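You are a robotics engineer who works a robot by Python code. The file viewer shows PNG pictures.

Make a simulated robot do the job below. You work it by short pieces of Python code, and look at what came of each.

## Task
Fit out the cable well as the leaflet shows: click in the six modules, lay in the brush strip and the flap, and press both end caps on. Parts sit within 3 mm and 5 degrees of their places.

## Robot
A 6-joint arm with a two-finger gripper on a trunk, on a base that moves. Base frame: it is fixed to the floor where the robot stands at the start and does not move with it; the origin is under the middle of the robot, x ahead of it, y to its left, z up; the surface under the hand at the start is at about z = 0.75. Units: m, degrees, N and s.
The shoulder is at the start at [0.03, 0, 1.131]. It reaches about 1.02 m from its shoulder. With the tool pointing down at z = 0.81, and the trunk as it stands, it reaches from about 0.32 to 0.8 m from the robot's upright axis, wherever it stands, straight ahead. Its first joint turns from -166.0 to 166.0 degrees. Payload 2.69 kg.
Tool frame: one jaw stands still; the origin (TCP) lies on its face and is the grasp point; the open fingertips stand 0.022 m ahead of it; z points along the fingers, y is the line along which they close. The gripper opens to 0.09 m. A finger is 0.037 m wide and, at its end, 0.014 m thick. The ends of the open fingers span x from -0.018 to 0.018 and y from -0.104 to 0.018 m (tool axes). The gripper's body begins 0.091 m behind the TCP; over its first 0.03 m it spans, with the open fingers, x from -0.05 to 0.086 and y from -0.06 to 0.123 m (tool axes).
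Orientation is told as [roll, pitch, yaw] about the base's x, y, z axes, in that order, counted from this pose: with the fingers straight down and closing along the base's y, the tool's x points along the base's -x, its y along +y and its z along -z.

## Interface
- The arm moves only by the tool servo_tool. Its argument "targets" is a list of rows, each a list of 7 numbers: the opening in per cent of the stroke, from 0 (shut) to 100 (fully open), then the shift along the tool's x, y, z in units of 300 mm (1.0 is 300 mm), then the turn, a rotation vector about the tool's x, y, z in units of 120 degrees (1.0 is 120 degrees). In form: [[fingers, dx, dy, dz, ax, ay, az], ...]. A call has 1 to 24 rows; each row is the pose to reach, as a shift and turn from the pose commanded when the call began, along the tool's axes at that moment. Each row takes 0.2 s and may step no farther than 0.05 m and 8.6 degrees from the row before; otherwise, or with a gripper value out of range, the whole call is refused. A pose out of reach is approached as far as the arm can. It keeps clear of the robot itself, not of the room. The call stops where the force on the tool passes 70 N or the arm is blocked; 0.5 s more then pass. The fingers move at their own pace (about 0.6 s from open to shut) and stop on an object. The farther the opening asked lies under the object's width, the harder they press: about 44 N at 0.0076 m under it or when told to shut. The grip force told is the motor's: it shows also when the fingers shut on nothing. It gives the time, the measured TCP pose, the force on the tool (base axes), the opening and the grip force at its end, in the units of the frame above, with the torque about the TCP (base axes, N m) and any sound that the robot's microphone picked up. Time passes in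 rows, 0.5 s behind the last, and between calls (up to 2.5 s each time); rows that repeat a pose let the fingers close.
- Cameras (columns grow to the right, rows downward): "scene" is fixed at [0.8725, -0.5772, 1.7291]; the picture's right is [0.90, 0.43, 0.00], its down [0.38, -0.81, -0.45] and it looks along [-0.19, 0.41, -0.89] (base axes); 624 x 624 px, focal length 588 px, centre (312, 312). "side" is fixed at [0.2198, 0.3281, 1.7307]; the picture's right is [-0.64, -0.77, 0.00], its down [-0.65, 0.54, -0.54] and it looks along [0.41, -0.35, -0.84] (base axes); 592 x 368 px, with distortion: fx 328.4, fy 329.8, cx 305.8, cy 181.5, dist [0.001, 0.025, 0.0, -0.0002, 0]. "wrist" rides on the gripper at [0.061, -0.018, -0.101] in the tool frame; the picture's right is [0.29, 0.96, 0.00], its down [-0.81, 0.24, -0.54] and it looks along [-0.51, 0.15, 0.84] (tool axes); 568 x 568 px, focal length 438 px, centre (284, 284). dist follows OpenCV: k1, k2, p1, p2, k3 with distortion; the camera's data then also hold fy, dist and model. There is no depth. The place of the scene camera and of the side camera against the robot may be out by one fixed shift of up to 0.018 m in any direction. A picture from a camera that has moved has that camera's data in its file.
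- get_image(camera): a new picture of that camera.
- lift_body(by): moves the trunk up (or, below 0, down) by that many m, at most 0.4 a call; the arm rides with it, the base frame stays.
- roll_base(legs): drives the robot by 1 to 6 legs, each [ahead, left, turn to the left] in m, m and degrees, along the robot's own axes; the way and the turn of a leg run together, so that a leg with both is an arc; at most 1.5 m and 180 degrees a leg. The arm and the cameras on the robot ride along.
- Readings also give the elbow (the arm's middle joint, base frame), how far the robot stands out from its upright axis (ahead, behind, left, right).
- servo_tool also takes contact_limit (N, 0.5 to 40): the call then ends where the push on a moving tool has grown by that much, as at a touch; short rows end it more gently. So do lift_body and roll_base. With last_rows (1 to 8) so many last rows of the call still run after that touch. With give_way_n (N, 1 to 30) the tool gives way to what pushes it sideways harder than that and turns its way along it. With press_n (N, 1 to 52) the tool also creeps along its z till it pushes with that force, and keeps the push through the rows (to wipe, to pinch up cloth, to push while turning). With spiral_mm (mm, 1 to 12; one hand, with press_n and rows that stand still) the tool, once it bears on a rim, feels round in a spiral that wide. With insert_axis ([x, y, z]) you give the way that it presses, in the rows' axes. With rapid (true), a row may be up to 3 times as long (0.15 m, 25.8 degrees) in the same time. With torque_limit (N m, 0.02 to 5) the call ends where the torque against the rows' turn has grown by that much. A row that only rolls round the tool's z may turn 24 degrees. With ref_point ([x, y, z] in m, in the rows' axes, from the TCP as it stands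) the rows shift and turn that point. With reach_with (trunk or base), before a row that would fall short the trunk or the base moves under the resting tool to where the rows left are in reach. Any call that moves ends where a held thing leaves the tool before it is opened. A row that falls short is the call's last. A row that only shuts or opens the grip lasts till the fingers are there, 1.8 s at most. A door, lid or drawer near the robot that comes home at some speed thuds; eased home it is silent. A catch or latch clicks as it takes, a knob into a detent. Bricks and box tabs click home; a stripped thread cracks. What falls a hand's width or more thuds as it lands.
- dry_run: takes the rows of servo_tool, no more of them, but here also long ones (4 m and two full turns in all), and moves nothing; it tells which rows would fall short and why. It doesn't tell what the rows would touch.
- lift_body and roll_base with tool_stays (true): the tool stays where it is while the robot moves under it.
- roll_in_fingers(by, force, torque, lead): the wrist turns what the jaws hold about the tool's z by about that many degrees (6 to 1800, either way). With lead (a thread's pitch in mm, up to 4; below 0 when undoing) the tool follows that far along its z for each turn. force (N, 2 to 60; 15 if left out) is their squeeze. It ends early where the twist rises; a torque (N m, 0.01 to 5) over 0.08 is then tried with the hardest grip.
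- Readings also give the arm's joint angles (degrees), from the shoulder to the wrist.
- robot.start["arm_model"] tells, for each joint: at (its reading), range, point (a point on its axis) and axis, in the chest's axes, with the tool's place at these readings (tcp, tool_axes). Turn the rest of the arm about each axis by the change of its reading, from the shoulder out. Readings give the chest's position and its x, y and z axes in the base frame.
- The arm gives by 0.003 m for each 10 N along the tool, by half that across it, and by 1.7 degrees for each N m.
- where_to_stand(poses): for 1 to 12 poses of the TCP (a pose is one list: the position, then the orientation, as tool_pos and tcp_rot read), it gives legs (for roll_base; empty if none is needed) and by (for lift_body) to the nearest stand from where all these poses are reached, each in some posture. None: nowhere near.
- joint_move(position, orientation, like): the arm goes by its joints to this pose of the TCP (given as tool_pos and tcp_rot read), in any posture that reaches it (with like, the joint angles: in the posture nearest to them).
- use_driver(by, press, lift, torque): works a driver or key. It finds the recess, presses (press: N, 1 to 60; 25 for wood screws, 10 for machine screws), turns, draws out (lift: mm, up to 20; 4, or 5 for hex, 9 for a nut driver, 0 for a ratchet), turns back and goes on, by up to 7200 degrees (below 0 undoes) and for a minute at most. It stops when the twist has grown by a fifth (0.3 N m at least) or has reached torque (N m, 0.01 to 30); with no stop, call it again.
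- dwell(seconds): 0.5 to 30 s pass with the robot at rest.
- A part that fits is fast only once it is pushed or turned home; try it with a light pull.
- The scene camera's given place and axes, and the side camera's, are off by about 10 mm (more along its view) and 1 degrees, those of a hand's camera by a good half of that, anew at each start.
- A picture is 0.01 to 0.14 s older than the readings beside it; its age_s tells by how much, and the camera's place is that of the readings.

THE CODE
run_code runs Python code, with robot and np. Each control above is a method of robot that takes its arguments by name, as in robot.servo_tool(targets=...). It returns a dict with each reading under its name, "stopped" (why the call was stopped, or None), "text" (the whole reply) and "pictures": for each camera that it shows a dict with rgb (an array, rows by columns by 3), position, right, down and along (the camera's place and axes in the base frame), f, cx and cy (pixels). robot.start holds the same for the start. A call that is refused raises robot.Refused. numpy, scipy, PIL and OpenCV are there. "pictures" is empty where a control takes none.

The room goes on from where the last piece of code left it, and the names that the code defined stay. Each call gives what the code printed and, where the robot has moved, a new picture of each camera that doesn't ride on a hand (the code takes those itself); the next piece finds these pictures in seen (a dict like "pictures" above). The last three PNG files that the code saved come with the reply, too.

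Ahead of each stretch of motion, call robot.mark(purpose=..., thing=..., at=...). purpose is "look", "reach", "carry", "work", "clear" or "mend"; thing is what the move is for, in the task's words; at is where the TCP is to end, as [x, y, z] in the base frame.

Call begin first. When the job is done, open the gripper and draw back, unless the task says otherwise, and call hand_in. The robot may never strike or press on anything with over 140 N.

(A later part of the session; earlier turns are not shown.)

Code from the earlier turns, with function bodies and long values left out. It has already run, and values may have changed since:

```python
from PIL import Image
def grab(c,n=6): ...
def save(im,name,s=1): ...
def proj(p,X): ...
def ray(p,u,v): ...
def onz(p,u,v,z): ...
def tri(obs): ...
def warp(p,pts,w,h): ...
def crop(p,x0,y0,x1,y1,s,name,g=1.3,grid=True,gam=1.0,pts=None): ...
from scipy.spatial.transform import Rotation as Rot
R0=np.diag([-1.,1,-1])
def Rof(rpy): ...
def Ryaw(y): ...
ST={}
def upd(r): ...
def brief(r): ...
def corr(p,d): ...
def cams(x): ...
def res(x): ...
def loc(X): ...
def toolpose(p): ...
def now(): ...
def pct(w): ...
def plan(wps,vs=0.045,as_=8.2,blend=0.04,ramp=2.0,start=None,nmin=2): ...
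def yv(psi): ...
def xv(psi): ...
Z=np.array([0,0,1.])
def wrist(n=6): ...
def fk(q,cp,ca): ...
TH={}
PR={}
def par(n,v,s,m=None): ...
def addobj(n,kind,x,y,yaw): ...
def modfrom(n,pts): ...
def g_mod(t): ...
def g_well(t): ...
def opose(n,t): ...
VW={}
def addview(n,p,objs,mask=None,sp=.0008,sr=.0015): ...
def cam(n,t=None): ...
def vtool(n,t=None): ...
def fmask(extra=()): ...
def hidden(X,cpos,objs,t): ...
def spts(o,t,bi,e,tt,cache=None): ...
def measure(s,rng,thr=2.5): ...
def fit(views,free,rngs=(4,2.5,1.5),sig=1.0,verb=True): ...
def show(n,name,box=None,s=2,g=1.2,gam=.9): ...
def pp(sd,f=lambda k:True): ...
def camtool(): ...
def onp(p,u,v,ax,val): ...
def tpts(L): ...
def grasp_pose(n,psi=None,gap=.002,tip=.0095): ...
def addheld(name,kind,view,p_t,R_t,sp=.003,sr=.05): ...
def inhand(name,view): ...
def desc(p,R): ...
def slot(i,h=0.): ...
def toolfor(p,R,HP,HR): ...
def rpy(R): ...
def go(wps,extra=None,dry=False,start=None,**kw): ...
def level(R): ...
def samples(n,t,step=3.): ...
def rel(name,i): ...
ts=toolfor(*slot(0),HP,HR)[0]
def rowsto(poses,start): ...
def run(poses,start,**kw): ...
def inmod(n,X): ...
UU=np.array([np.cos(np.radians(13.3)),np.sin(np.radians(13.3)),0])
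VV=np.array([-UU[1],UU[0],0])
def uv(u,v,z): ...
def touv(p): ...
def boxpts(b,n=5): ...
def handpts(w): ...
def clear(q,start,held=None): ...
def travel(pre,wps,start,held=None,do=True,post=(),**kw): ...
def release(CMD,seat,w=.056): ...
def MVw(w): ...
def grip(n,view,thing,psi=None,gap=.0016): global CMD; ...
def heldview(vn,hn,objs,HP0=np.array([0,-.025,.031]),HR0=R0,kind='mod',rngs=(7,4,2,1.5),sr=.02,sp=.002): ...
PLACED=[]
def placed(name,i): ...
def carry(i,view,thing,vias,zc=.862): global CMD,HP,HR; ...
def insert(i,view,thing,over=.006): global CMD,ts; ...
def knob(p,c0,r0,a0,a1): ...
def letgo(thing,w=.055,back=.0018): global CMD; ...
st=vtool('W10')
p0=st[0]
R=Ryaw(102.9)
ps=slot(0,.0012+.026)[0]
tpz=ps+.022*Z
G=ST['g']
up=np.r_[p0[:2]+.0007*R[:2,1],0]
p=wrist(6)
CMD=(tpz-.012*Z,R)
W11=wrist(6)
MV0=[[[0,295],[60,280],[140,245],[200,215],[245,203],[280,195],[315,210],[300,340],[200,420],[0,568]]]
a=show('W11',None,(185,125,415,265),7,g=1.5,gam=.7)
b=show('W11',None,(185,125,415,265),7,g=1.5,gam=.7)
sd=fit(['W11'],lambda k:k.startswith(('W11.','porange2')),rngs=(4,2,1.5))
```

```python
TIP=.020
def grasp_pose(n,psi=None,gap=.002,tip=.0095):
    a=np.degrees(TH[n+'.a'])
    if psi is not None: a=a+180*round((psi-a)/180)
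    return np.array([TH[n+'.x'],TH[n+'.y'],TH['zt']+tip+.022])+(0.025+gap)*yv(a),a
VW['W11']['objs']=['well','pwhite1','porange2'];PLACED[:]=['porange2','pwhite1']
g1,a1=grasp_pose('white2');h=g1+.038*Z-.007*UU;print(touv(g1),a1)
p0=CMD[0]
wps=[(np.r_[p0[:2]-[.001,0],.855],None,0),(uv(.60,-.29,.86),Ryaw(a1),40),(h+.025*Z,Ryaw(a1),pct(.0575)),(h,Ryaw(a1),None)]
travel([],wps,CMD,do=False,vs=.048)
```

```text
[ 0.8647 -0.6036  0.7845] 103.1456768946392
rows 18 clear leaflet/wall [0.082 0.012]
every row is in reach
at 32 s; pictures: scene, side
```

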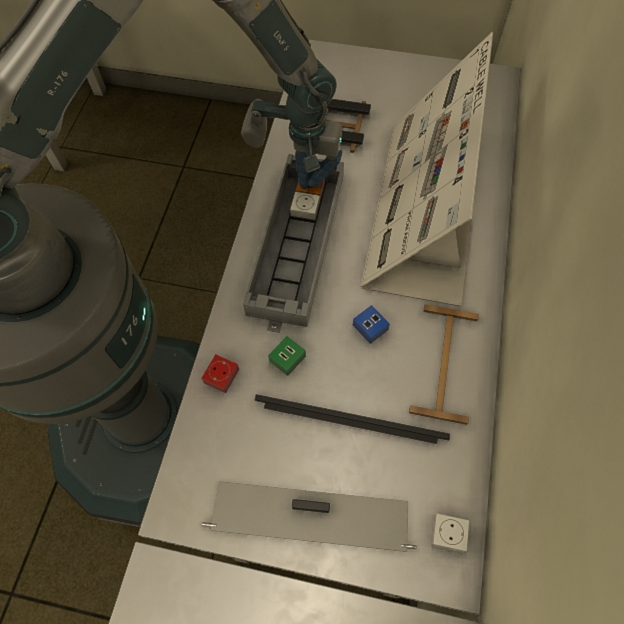

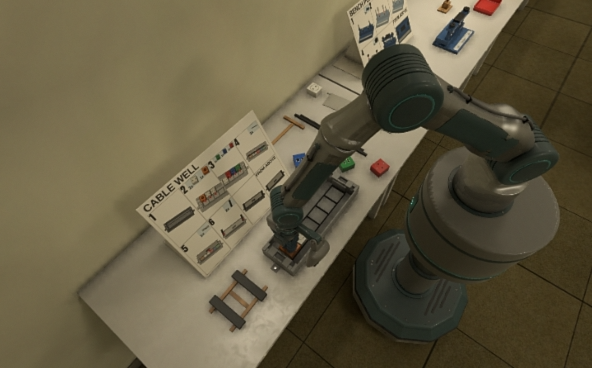

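```python
robot.mark(purpose='reach',thing='second white module',at=g1.tolist())
r=travel([],wps,CMD,vs=.048);CMD=(h,Ryaw(a1))
def hoverview(vn,objs,free=()):
    p=wrist(6);addview(vn,p,objs,fmask(MVw(ST['w'])),sp=.001)
    sd=fit([vn],lambda k:k.startswith((vn+'.',)+tuple(free)),rngs=(10,6,3,2,1.5));print('cmd',CMD[0],'tool',vtool(vn)[0],rpy(vtool(vn)[1]));pp(sd)
    return p
for k,s_ in (('x',.002),('y',.002),('a',.02)): PR['white2.'+k]=(TH['white2.'+k],s_)
hoverview('W12',['white2'],['white2.']);show('W12','a.png')
c=cam('W12');print(desc(*inhand('white2','W12')))
```

```text
rows 18 clear leaflet/wall [0.082 0.012]
t 36.4 p [0.9717, -0.389, 0.8185] rot [-0.4, -0.6, 103.5] F [-0.1, 0.4, -0.9] T [-0.03, 0.01, -0.02] w 0.0572 0.1 | stop: None ["joints allow a turn about the tool's z of: [280.0, -60.0]"]
{'W12': (224, 0.18)}
cmd [ 0.9735 -0.3901  0.8225] tool [ 0.9734 -0.3911  0.8184] [ -0.37  -0.35 103.37]
white2.x=1007.0(0.9), white2.y=-383.8(0.9), white2.a=103.34, W12.d0=-0.1(0.9), W12.d1=0.4(0.9), W12.d2=0.8(0.2), W12.d3=-0.0(1.5), W12.d4=-0.0(1.5), W12.d5=0.0(1.5)
(array([  1.05, -33.93,  65.61]), array([ 0.37,  0.35, -0.03]))
at 36 s; pictures: scene, side, a.png
```

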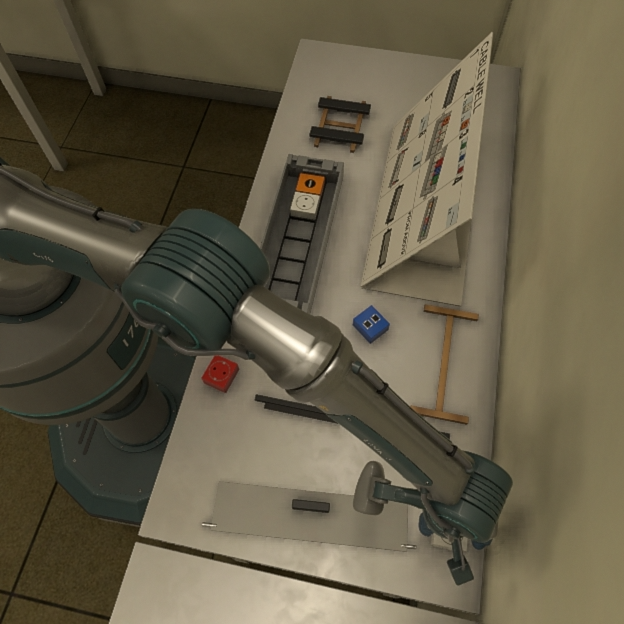

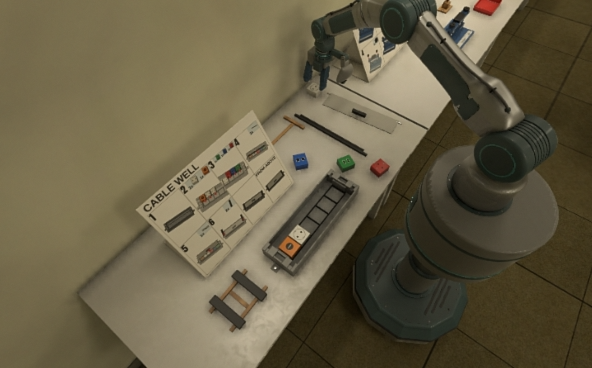

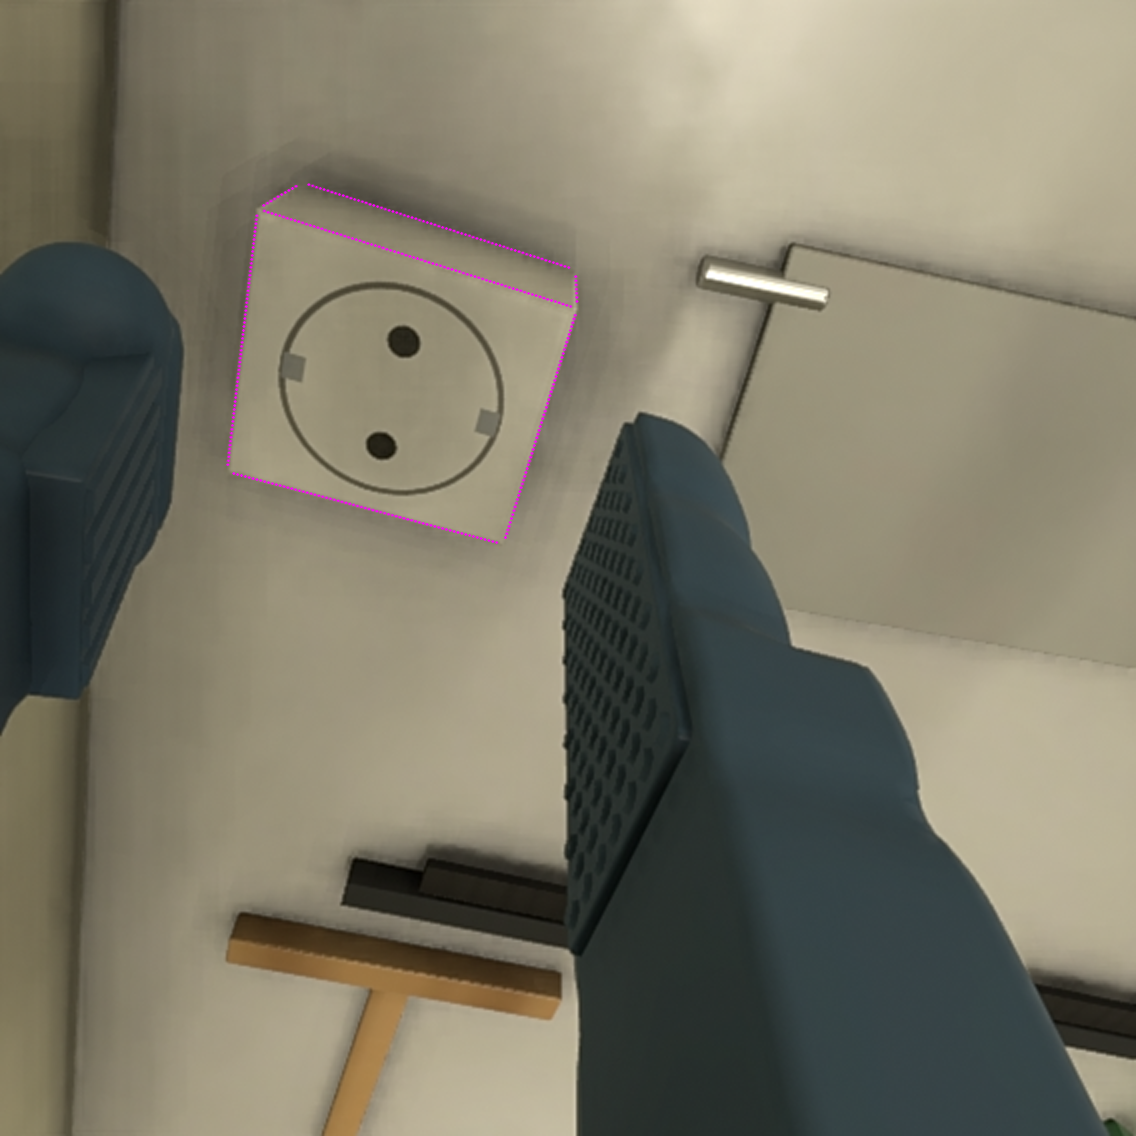

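```python
c=cam('W12');print([inmod('white2',onz(c,u,v,TH['zt'])) for u,v in ((60,5),(55,110),(44,400),(37,560))])
def grip(n,view,thing,psi=None,gap=.0016):
    global CMD
    g,a=grasp_pose(n,psi,gap=gap,tip=.009);st=vtool(view);print('from',st[0],rpy(st[1]),'to',g,a)
    robot.mark(purpose='reach',thing=thing,at=g.tolist())
    G=ST['g'];R=Ryaw(a)
    run([(g+.027*Z,R,G),(g+.016*Z,R,G),(g+.004*Z,R,G),(g,R,G),(g,R,pct(.040))],st);CMD=(g,R)
    return g,a
g,a=grip('white2','W12','second white module')
HP,HR=heldview('W13','h13',[]);show('W13','a.png')
```

```text
[array([-39.2, -56. ,   0. ]), array([ -6.1, -56.4,   0. ]), array([145.3, -56.9,   0. ]), array([315.5, -58.1,   0. ])]
from [ 0.9734 -0.3911  0.8184] [ -0.37  -0.35 103.37] to [ 0.9811 -0.39    0.784 ] 103.33800107237248
t 38.2 p [0.979, -0.3877, 0.7853] rot [0.2, -0.1, 103.4] F [-0.6, 0.7, 0.4] T [0.01, -0.02, 0.03] w 0.0484 36.5 | stop: None ["joints allow a turn about the tool's z of: [280.0, -60.0]"]
{'W13': (260, 0.15)}
in hand (array([  0.46, -24.96,  31.05]), array([-0.13,  0.27, -0.14])) tool [ 0.9805 -0.3887  0.7854] [  0.21   0.03 103.24]
at 38 s; pictures: scene, side, a.png
```

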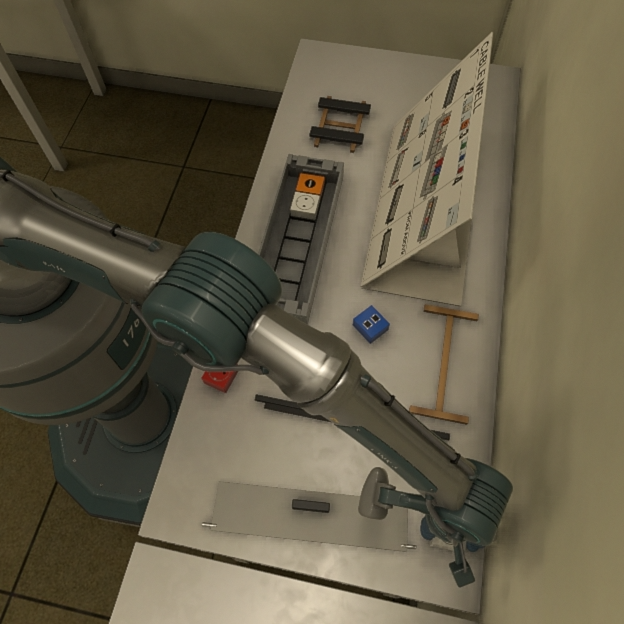

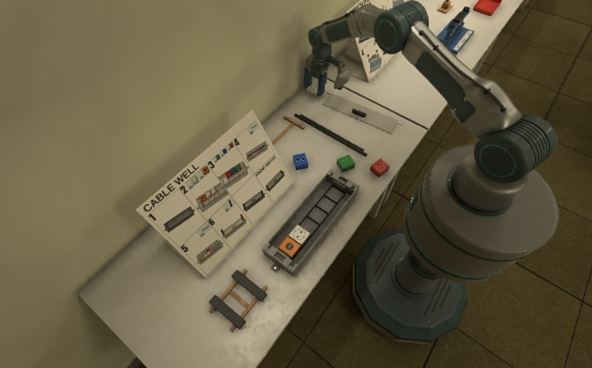

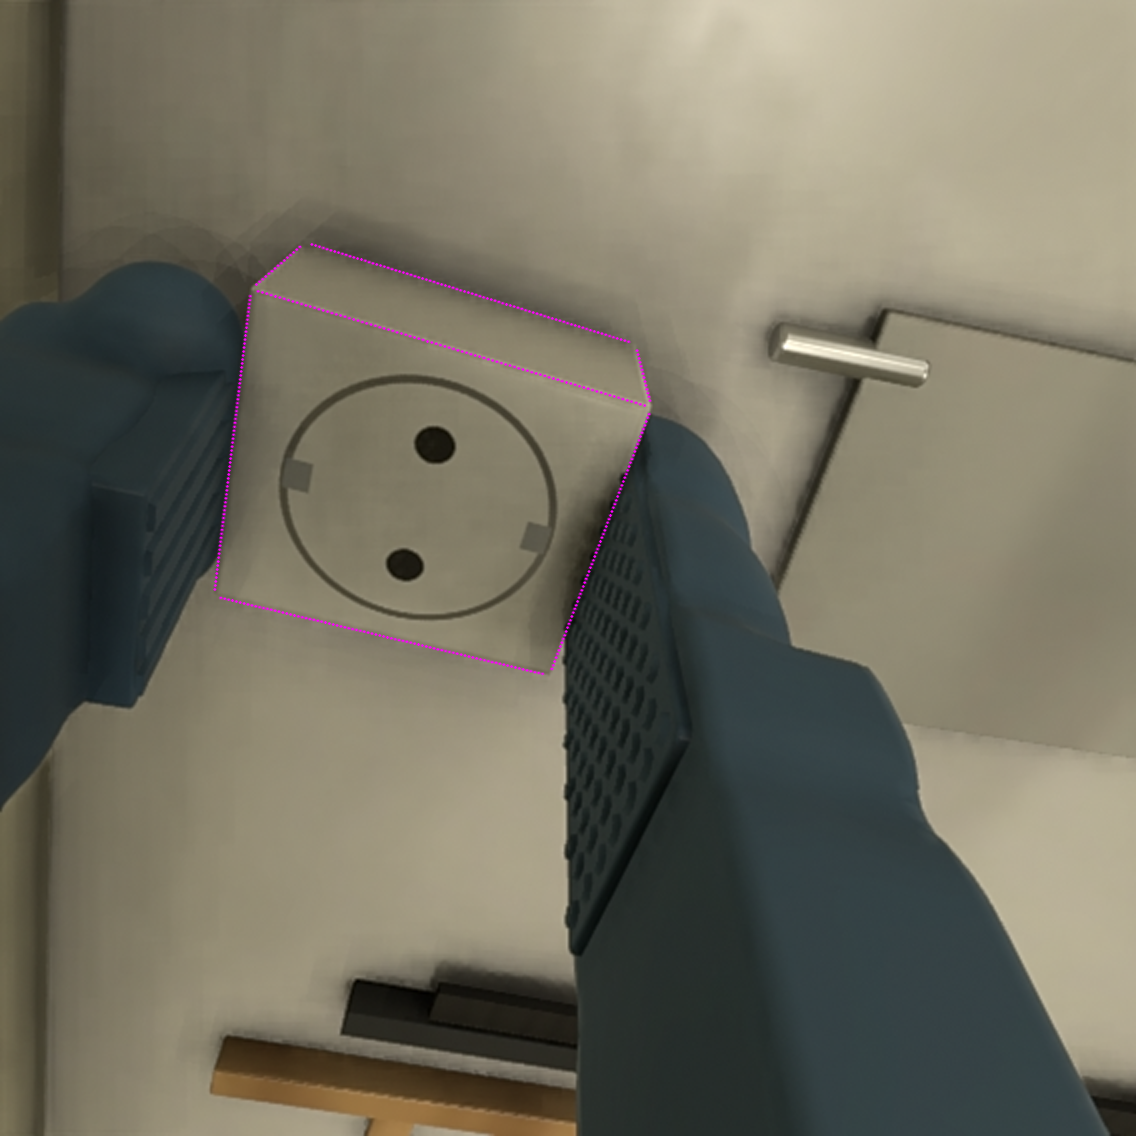

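```python
def carry(i,view,thing,vias,zc=.858,lift=np.zeros(3),hov=.026):
    global HP,HR,CMD
    HR=R0@level(R0.T@HR);p,R=slot(i,hov);t1,R1=toolfor(p-.002*VV*(i<5),R,HP,HR);st=vtool(view);p0=st[0]
    robot.mark(purpose='carry',thing=thing,at=toolfor(*slot(i,.0012),HP,HR)[0].tolist())
    wps=[(np.r_[p0[:2],zc]+lift,None,None)]+vias+[(np.r_[t1[:2],zc],R1,None),(t1,R1,None)]
    r=travel([],wps,st,held=boxpts([-.0225,.0225,-.05,0,0,.031]),vs=.048);CMD=(t1,R1);print('target',t1)
carry(2,'W13','second white module',[(uv(.59,-.30,.858),Ryaw(103),None)],lift=-.008*UU)
hp,hr=heldview('W14','h14',['well']+PLACED,HP,HR,rngs=(10,6,3,2,1.5),sp=.001);print('slot frame',rel('h14',2));show('W14','a.png')
```

```text
rows 17 clear leaflet/wall [0.084 0.014]
t 42.8 p [0.5245, 0.0321, 0.8161] rot [0.0, -0.2, 102.8] F [0.2, 0.4, -0.6] T [-0.03, 0.04, -0.02] w 0.0484 36.2 | stop: None ["joints allow a turn about the tool's z of: [220.0, -120.0]"]
target [0.5253 0.0311 0.8152]
{'W14': (1103, 0.2)}
in hand (array([  0.53, -24.9 ,  31.  ]), array([ 0.08, -0.25, -0.04])) tool [0.5258 0.0315 0.8163] [ -0.02   0.03 102.79]
slot frame (array([-1.91, -0.53, 27.15]), array([ 0.07, -0.22, -0.19]))
at 43 s; pictures: scene, side, a.png
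```

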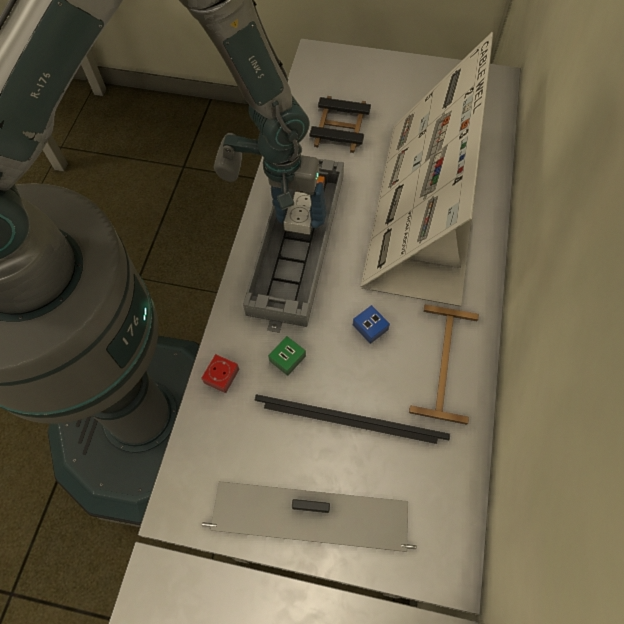

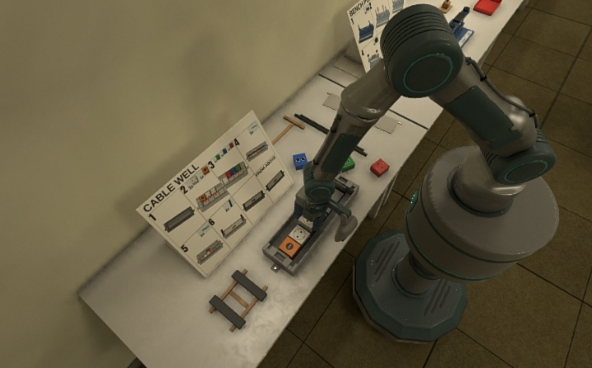

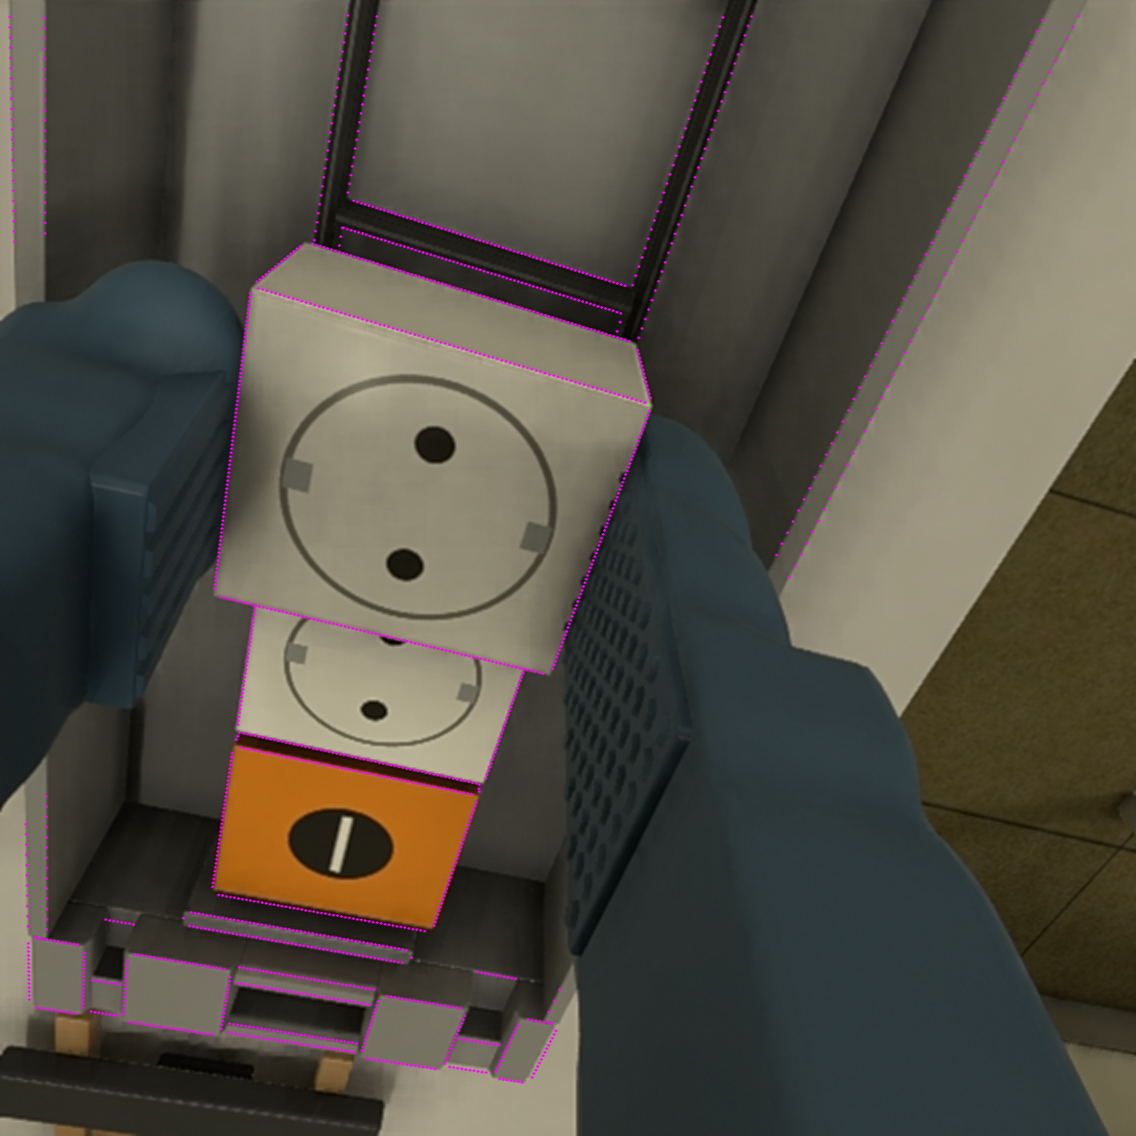

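```python
def insert(i,view,thing,over=.0055,bias=-.0005):
    global CMD,ts
    st=vtool(view);ts,Ra=toolfor(*slot(i),HP,HR);ts=ts+bias*UU;g=ST['g'];h0=st[0][2]-ts[2]
    robot.mark(purpose='work',thing=thing,at=(ts+.001*Z).tolist())
    r=run([(ts+h*Z,Ra,g) for h in (h0-.005,h0-.010,.012,.007,.003,-.001,-over)],st,contact_limit=30);CMD=(ts-over*Z,Ra)
    return r
def check(name,i,vn):
    p=wrist(6);addview(vn,p,['well']+PLACED,fmask(MVw(ST['w'])),sp=.001)
    placed(name,i);n='p'+name;par(n+'.rx',0,.05);par(n+'.ry',0,.05);TH[n+'.z']=TH['hf']+.0012;PR[n+'.z']=(TH[n+'.z'],.003);VW[vn]['objs'].append(n)
    fit([vn],lambda k:k.startswith((vn+'.',n+'.')),rngs=(8,4,2,1.5));print('seat',rel(n,i),'in tool',desc(*inhand(n,vn)),'tool',vtool(vn)[0],rpy(vtool(vn)[1]),'cmd',CMD[0]);show(vn,'a.png')
r=insert(2,'W14','second white module')
if 'snap' in r['text'] and not r['stopped']:
    letgo('second white module',back=.002);check('white2',2,'W15')
```

```text
t 44.4 p [0.5227, 0.0343, 0.7903] rot [-0.3, 0.0, 103.2] F [0.0, -4.9, 23.6] T [-0.04, -0.13, -0.06] w 0.0484 36.3 | stop: None ["joints allow a turn about the tool's z of: [220.0, -120.0]", 'heard: snap']
t 45.7 p [0.5208, 0.0326, 0.7914] rot [-0.2, 0.1, 103.2] F [-0.5, -0.2, -0.4] T [-0.02, -0.01, 0.0] w 0.0543 0.1 | stop: None ["joints allow a turn about the tool's z of: [220.0, -120.0]"]
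{'W15': (877, 0.17)}
seat (array([-0.27,  0.08,  1.58]), array([ 0.16, -0.16,  0.22])) in tool (array([ -0.23, -27.06,  31.02]), array([ 0.33, -0.33, -0.01])) tool [0.5229 0.0316 0.7907] [ -0.17   0.17 103.16] cmd [0.5224 0.0317 0.7915]
at 46 s; pictures: scene, side, a.png
```

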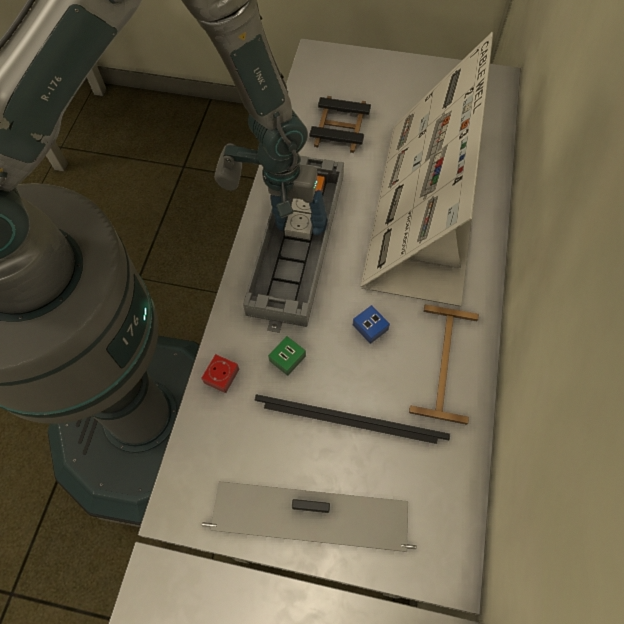

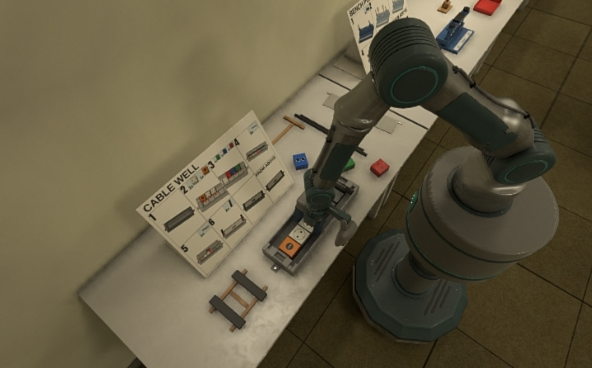

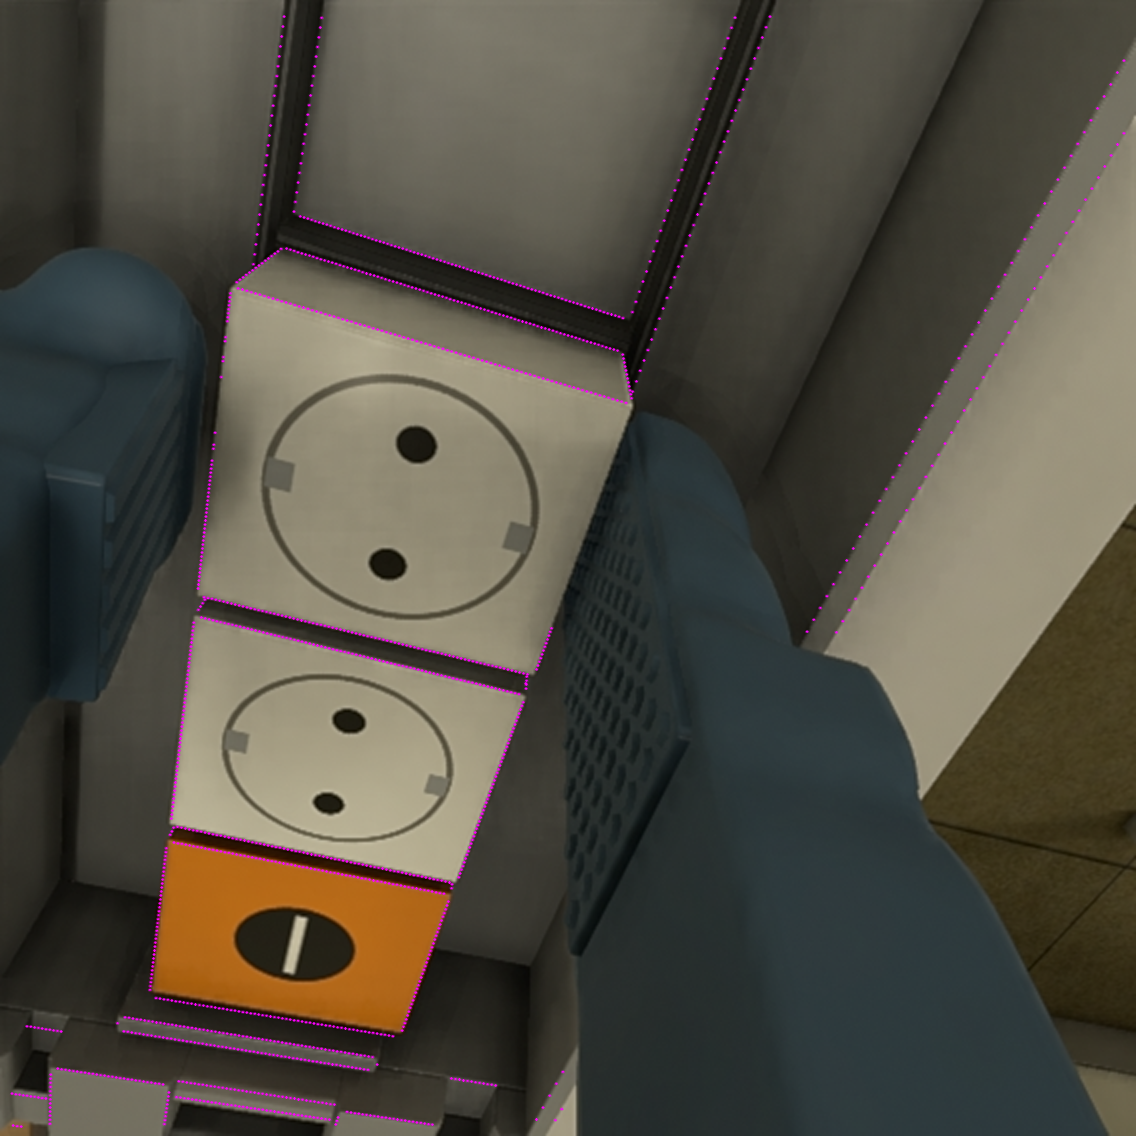

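```python
def to_hover(n,view,psi,vias,w=.060,zc=.85,hh=.038,do=True,thing=None):
    global CMD
    g1,a1=grasp_pose(n,psi);h=g1+hh*Z;st=vtool(view);p0=st[0];G=ST['g']
    wps=[(np.r_[p0[:2],zc],None,G)]+vias+[(np.r_[h[:2],zc],Ryaw(a1),pct(w)),(h,Ryaw(a1),None)]
    if do: robot.mark(purpose='reach',thing=thing,at=g1.tolist())
    r=travel([],wps,st,vs=.048,do=do,blend=.03)
    if do: CMD=(h,Ryaw(a1))
    return g1,a1
g1,a1=to_hover('red','W15',0,[],do=False)
print(robot.dry_run(targets=rowsto([(g1+.04*Z,Ryaw(a1),60),(g1,Ryaw(a1),60)],vtool('W15')))['text'])
```

```text
rows 16 clear leaflet/wall [0.091 0.356]
every row is in reach
would fall short: row 1 (row 1: the arm can't take that pose from this posture; short by 0.07 m and 23.0 degrees; another posture of the arm reaches the last pose; with reach_with the robot looks for a place from which the rows are in reach)
at 46 s; pictures: scene, side
```

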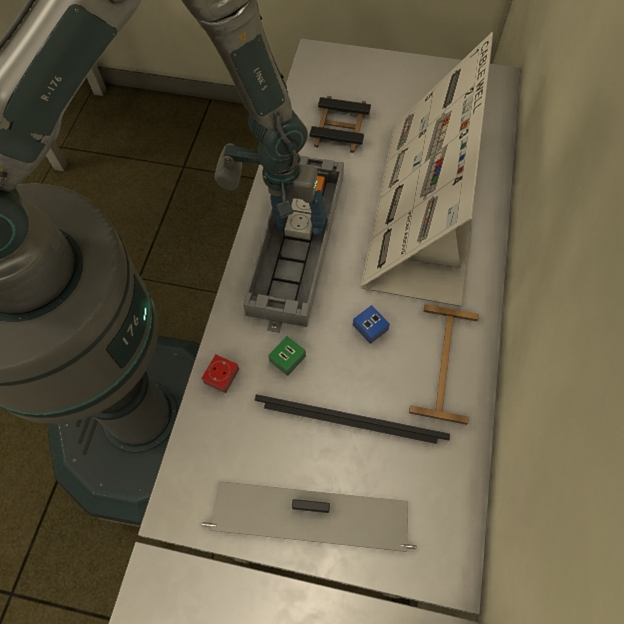

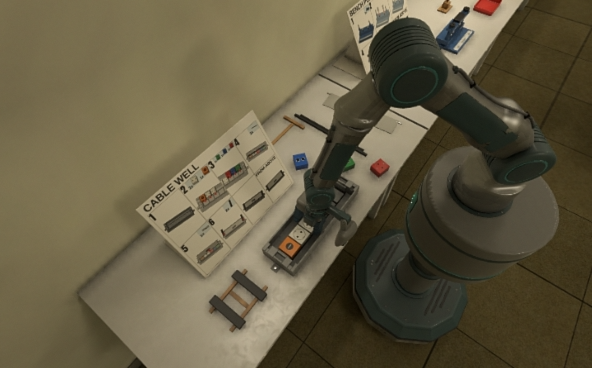

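```python
st=vtool('W15');h=g1+.038*Z
rows,q=plan([(np.r_[st[0][:2],.85],None,None),(np.r_[h[:2],.85],Ryaw(a1),pct(.06)),(h,Ryaw(a1),None)],start=st,vs=.048,blend=.03)
rows+=rowsto([(g1+.02*Z,Ryaw(a1),60),(g1-.003*Z,Ryaw(a1),60)],st)
print(robot.dry_run(targets=rows)['text'])
rb=np.array([.230,-.341])
for x in q: print(np.round(x[:3],3),round(np.linalg.norm(x[:2]-rb),3),rpy(st[1]@Rot.from_rotvec(x[3:6]).as_matrix()))
```

```text
every row is in reach
[0.523 0.032 0.809] 0.474 [ -0.17   0.17 103.16]
[0.524 0.022 0.845] 0.467 [-0.17  0.16 99.73]
[ 0.527 -0.002  0.85 ] 0.451 [-0.17  0.14 91.83]
[ 0.529 -0.025  0.85 ] 0.435 [-0.17  0.12 83.92]
[ 0.532 -0.048  0.85 ] 0.42 [-0.16  0.1  76.01]
[ 0.534 -0.072  0.85 ] 0.406 [-0.15  0.08 68.11]
[ 0.537 -0.095  0.85 ] 0.393 [-0.14  0.06 60.2 ]
[ 0.54  -0.118  0.85 ] 0.381 [-0.13  0.04 52.29]
[ 0.542 -0.142  0.85 ] 0.37 [-0.11  0.03 44.39]
[ 0.545 -0.165  0.85 ] 0.361 [-0.1   0.02 36.48]
[ 0.547 -0.188  0.85 ] 0.352 [-0.08  0.01 28.58]
[ 0.55  -0.212  0.85 ] 0.345 [-0.06  0.   20.67]
[ 0.552 -0.235  0.85 ] 0.339 [-0.03 -0.   12.76]
[ 0.555 -0.258  0.849] 0.335 [-0.01 -0.    4.86]
[ 0.557 -0.273  0.834] 0.334 [-0.    0.   -0.22]
[ 0.557 -0.273  0.822] 0.334 [-0.    0.   -0.22]
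at 46 s; pictures: scene, side
```

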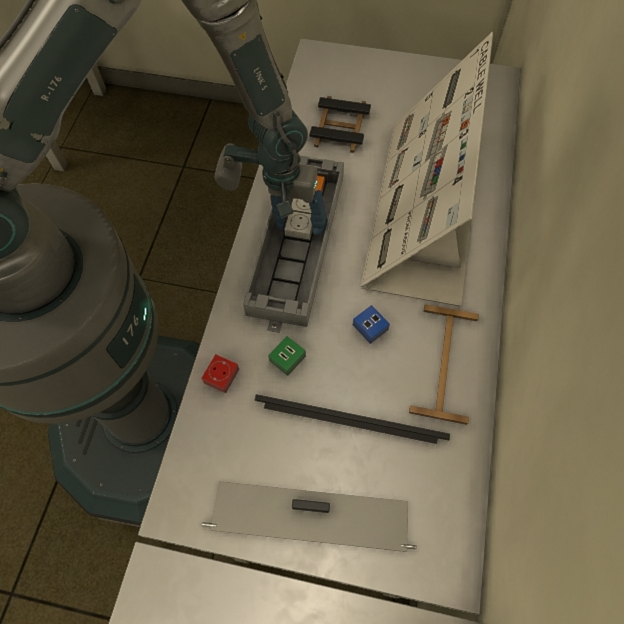

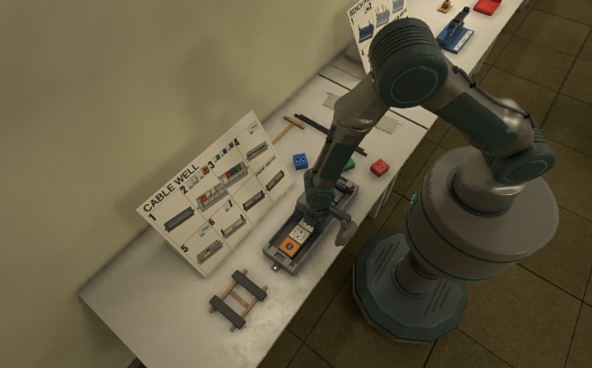

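```python
def to_hover(n,view,psi,vias,w=.060,zc=.855,hh=.038,do=True,thing=None):
    global CMD
    g1,a1=grasp_pose(n,psi);h=g1+hh*Z;st=vtool(view);p0=st[0];G=ST['g']
    pre=[(np.r_[p0[:2],.803],st[1],G),(np.r_[p0[:2],.826],st[1],G)]
    wps=[(np.r_[p0[:2],zc],None,G)]+vias+[(np.r_[h[:2],zc],Ryaw(a1),pct(w)),(h,Ryaw(a1),None)]
    if do: robot.mark(purpose='reach',thing=thing,at=g1.tolist())
    r=travel(pre,wps,st,vs=.048,do=do,blend=.03,ramp=1.5)
    if do: CMD=(h,Ryaw(a1))
    return g1,a1
to_hover('red','W15',0,[],thing='red module')
for k,s_ in (('x',.0015),('y',.0015),('a',.02)): PR['red.'+k]=(TH['red.'+k],s_)
hoverview('W16',['red','green','blue','well'],['red.']);show('W16','a.png');print(desc(*inhand('red','W16')))
```

```text
rows 17 clear leaflet/wall [0.109 0.356]
t 49.8 p [0.5567, -0.2742, 0.8232] rot [-0.1, 0.7, 0.0] F [0.0, -0.5, -0.2] T [0.01, -0.03, 0.02] w 0.0594 0.1 | stop: None ["joints allow a turn about the tool's z of: [0.0, 0.0]"]
{'W16': (352, 0.1)}
cmd [ 0.5567 -0.2731  0.8225] tool [ 0.5582 -0.274   0.822 ] [-0.27  0.76 -0.09]
red.x=556.1(0.3), red.y=-300.3(0.2), red.a=179.66, W16.d0=-0.8(0.3), W16.d1=2.0(0.2), W16.d2=1.1(0.1), W16.d3=-0.2(1.1), W16.d4=0.7(1.3), W16.d5=0.5(1.4)
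(array([  1.19, -26.03,  69.23]), array([ -1.18,  -0.43, 179.75]))
at 50 s; pictures: scene, side, a.png
```

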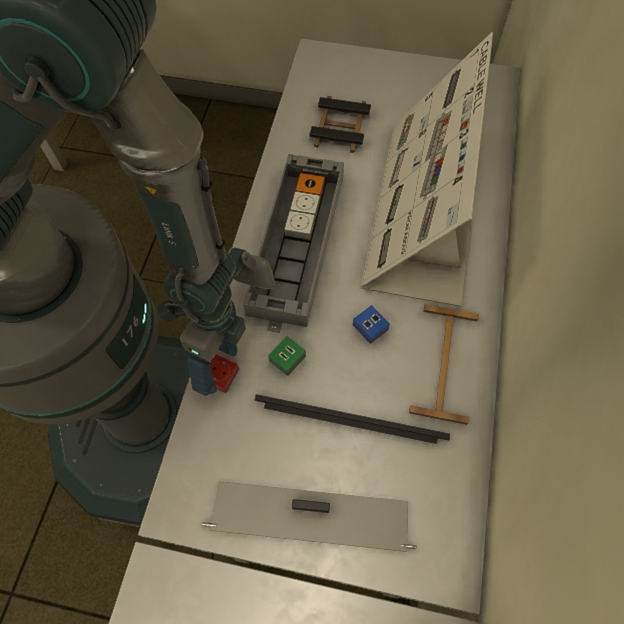

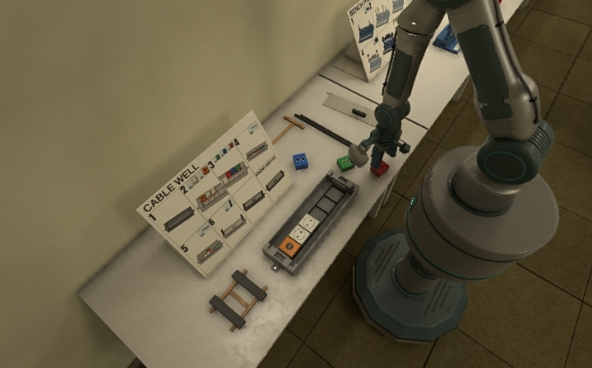

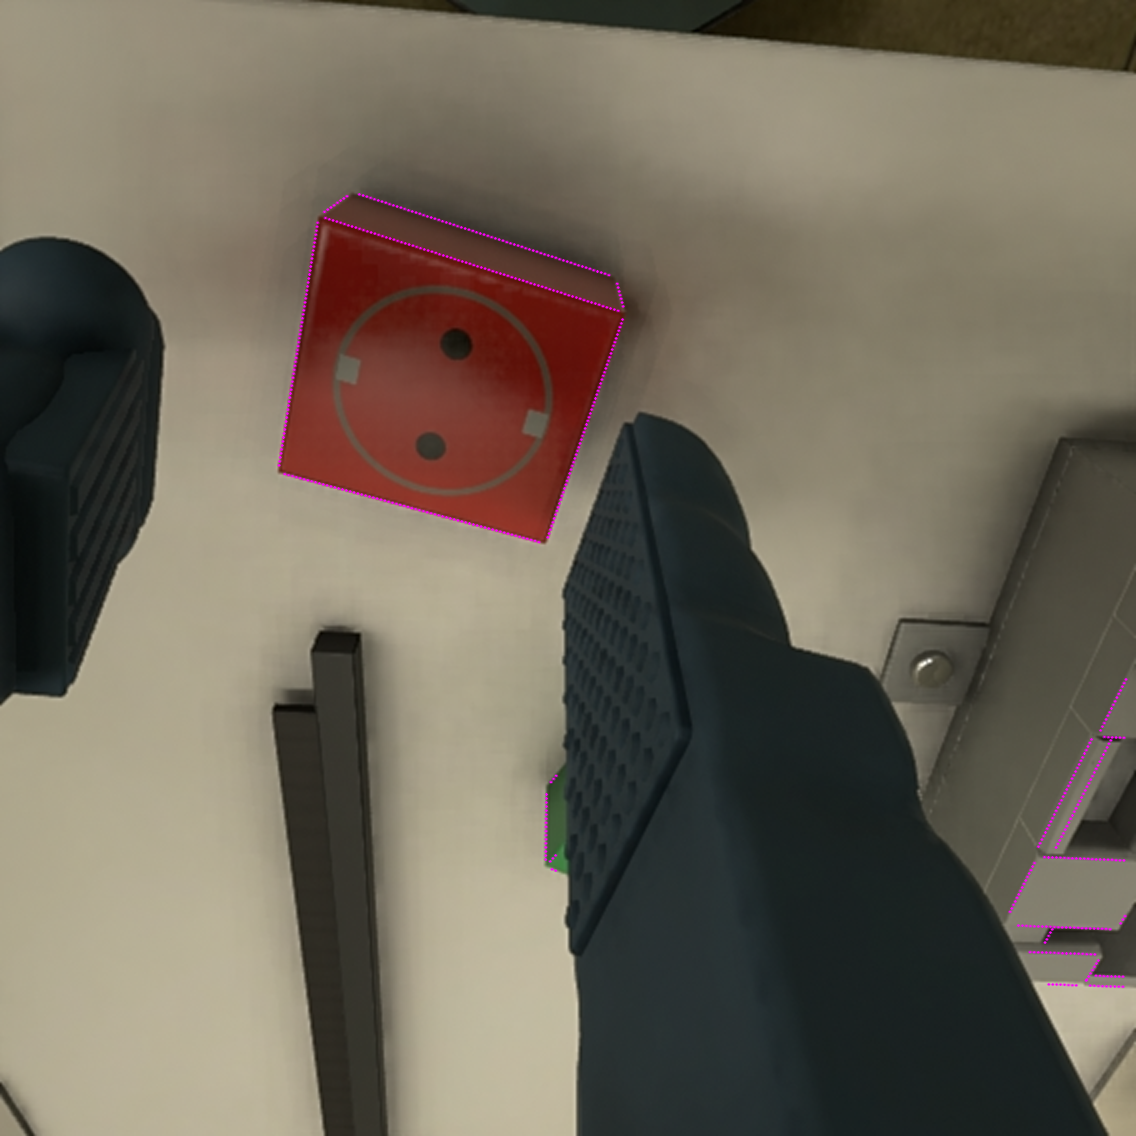

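```python
print(ST['r']['text'])
st=vtool('W16');g,a=grasp_pose('red',0,gap=.0016,tip=.009);R=Ryaw(a)
rows=rowsto([(g+.027*Z,R,60),(g+.016*Z,R,60),(g+.004*Z,R,60),(g,R,60)],st)
t1,R1=toolfor(*slot(3,.026),HP,HR)
rw,q=plan([(np.r_[g[:2],.858],None,None),(np.r_[t1[:2],.858],R1,None),(t1,R1,None)],start=(g,R),vs=.048)
rows+=rowsto([(x[:3],R@Rot.from_rotvec(x[3:6]).as_matrix(),45) for x in q],st)
print(len(rows),robot.dry_run(targets=rows)['text'])
```

```text
time_s: 49.8
tool_pos: [0.5567, -0.2742, 0.8232]
tcp_rot: [-0.1, 0.7, 0.0]
wrist_force: [0.0, -0.5, -0.2]
torque: [0.01, -0.03, 0.02]
grip_width: 0.0594
gripper_force: 0.1
joint angles: [3.6, 35.8, 0.0, 145.1, 7.5, -0.3, 3.9]
elbow: [0.5243, -0.2795, 1.4378]
joints allow a turn about the tool's z of: [0.0, 0.0]
trunk travel left (down, up): [-0.2, 0.34]
robot x, y, heading: [0.2298, -0.3407, 14.9]
stands out: [0.426, 0.27, 0.27, 0.27]
chest position: [0.2347, -0.3425, 1.131]
chest axes: [[0.9664, 0.2572, -0.0024], [-0.2572, 0.9664, 0.0001], [0.0024, 0.0005, 1.0]]
20 every row is in reach
at 50 s; pictures: scene, side
```

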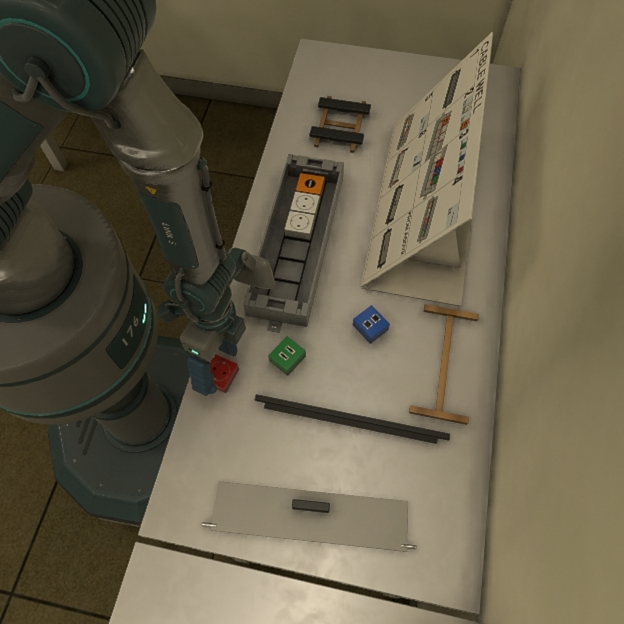

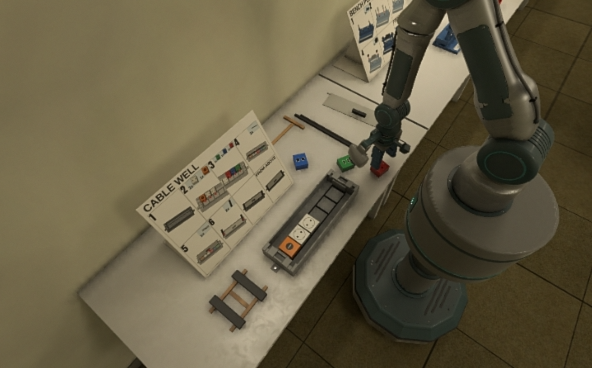

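```python
def noradial(st):
    p,R=st;rad=np.r_[p[:2]-rb,0];rad/=np.linalg.norm(rad);Rl=R0@level(R0.T@R) if False else Ryaw(rpy(R)[2])
    v=Rot.from_matrix(R@Rl.T).as_rotvec();v=v-rad*(v@rad);return p,Rot.from_rotvec(v).as_matrix()@Rl
def grip(n,view,thing,psi=None,gap=.0016,nr=False):
    global CMD
    g,a=grasp_pose(n,psi,gap=gap,tip=.009);st=vtool(view)
    if nr: st=noradial(st)
    print('from',st[0],rpy(st[1]),'to',g,a)
    robot.mark(purpose='reach',thing=thing,at=g.tolist())
    G=ST['g'];R=Ryaw(a)
    run([(g+.027*Z,R,G),(g+.016*Z,R,G),(g+.004*Z,R,G),(g,R,G),(g,R,pct(.040))],st);CMD=(g,R)
    return g,a
g,a=grip('red','W16','red module',psi=0,gap=.002,nr=True);print(ST['r']['joint angles'])
HP,HR=heldview('W17','h17',['well']);show('W17','a.png')
```

```text
from [ 0.5582 -0.274   0.822 ] [-0.16  0.78 -0.09] to [ 0.5562 -0.2733  0.784 ] -0.3428896886800885
t 52.0 p [0.5553, -0.2744, 0.7836] rot [0.1, -0.2, -0.2] F [0.6, -0.6, 0.3] T [0.0, -0.03, 0.01] w 0.0484 39.6 | stop: None ["joints allow a turn about the tool's z of: [160.0, -180.0]"]
[3.4, 43.3, 0.0, 144.0, -0.4, -7.5, 12.2]
{'W17': (298, 0.15)}
in hand (array([  0.75, -24.93,  30.18]), array([ 0.23, -0.4 , -0.06])) tool [ 0.5566 -0.2733  0.7832] [ 0.05 -0.08 -0.19]
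at 52 s; pictures: scene, side, a.png
```

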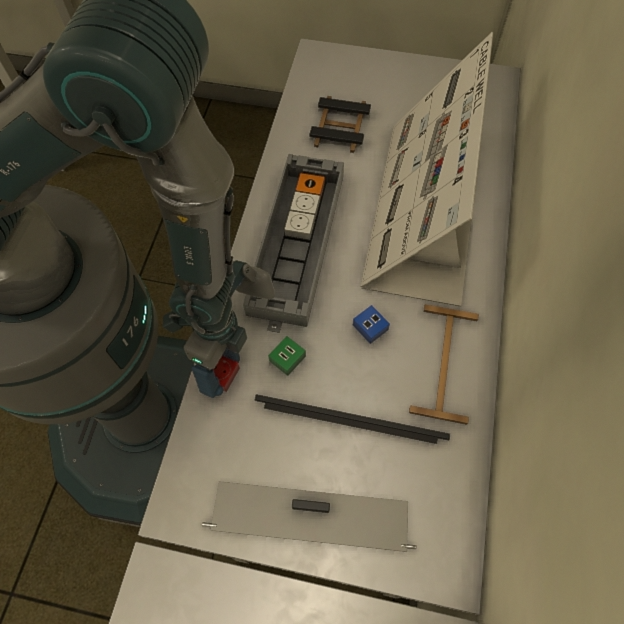

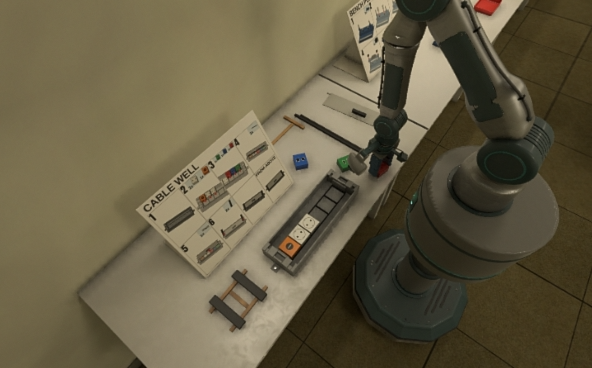

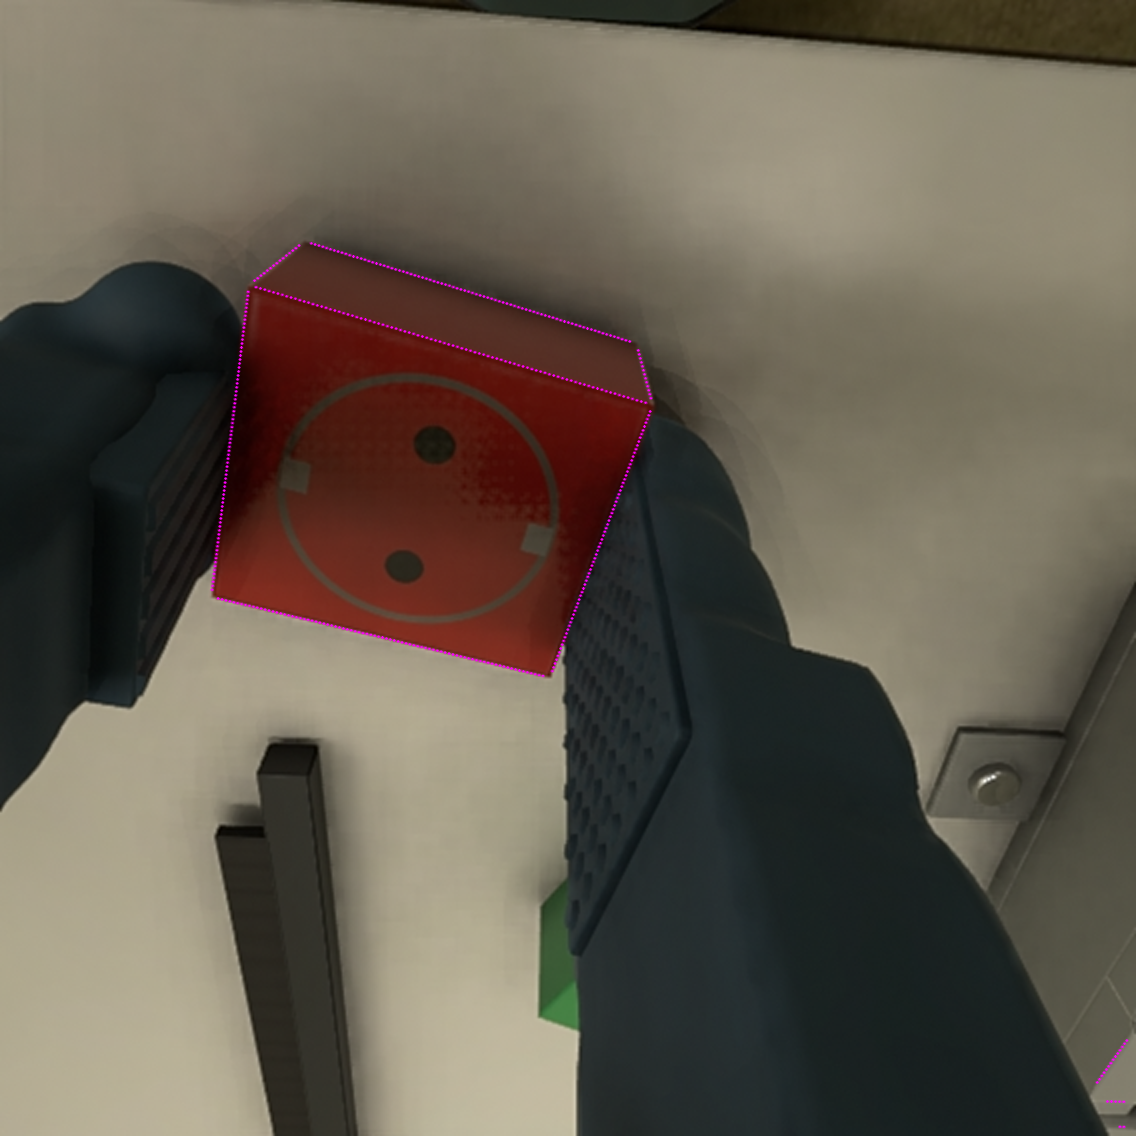

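```python
carry(3,'W17','red module',[],zc=.862,lift=np.array([.008,.002,0]))
hp,hr=heldview('W18','h18',['well']+PLACED,HP,HR,rngs=(10,6,3,2,1.5),sp=.001);print('slot frame',rel('h18',3),ST['r']['joint angles']);show('W18','a.png')
```

```text
rows 16 clear leaflet/wall [0.104 0.36 ]
t 56.4 p [0.5359, -0.0183, 0.8169] rot [-0.1, 0.1, 102.9] F [-0.9, -0.7, -1.1] T [0.01, 0.03, 0.02] w 0.0484 40.0 | stop: None ["joints allow a turn about the tool's z of: [220.0, -120.0]"]
target [ 0.5363 -0.0164  0.8144]
{'W18': (1039, 0.19)}
in hand (array([  1.37, -24.96,  29.79]), array([ 0.  ,  1.43, -0.15])) tool [ 0.5364 -0.0176  0.8159] [ -0.11   0.27 102.84]
slot frame (array([-4.01,  0.08, 27.95]), array([-0.1 ,  1.7 , -0.24])) [-34.3, 40.8, 0.0, 126.4, -0.7, 12.7, -52.9]
at 56 s; pictures: scene, side, a.png
```

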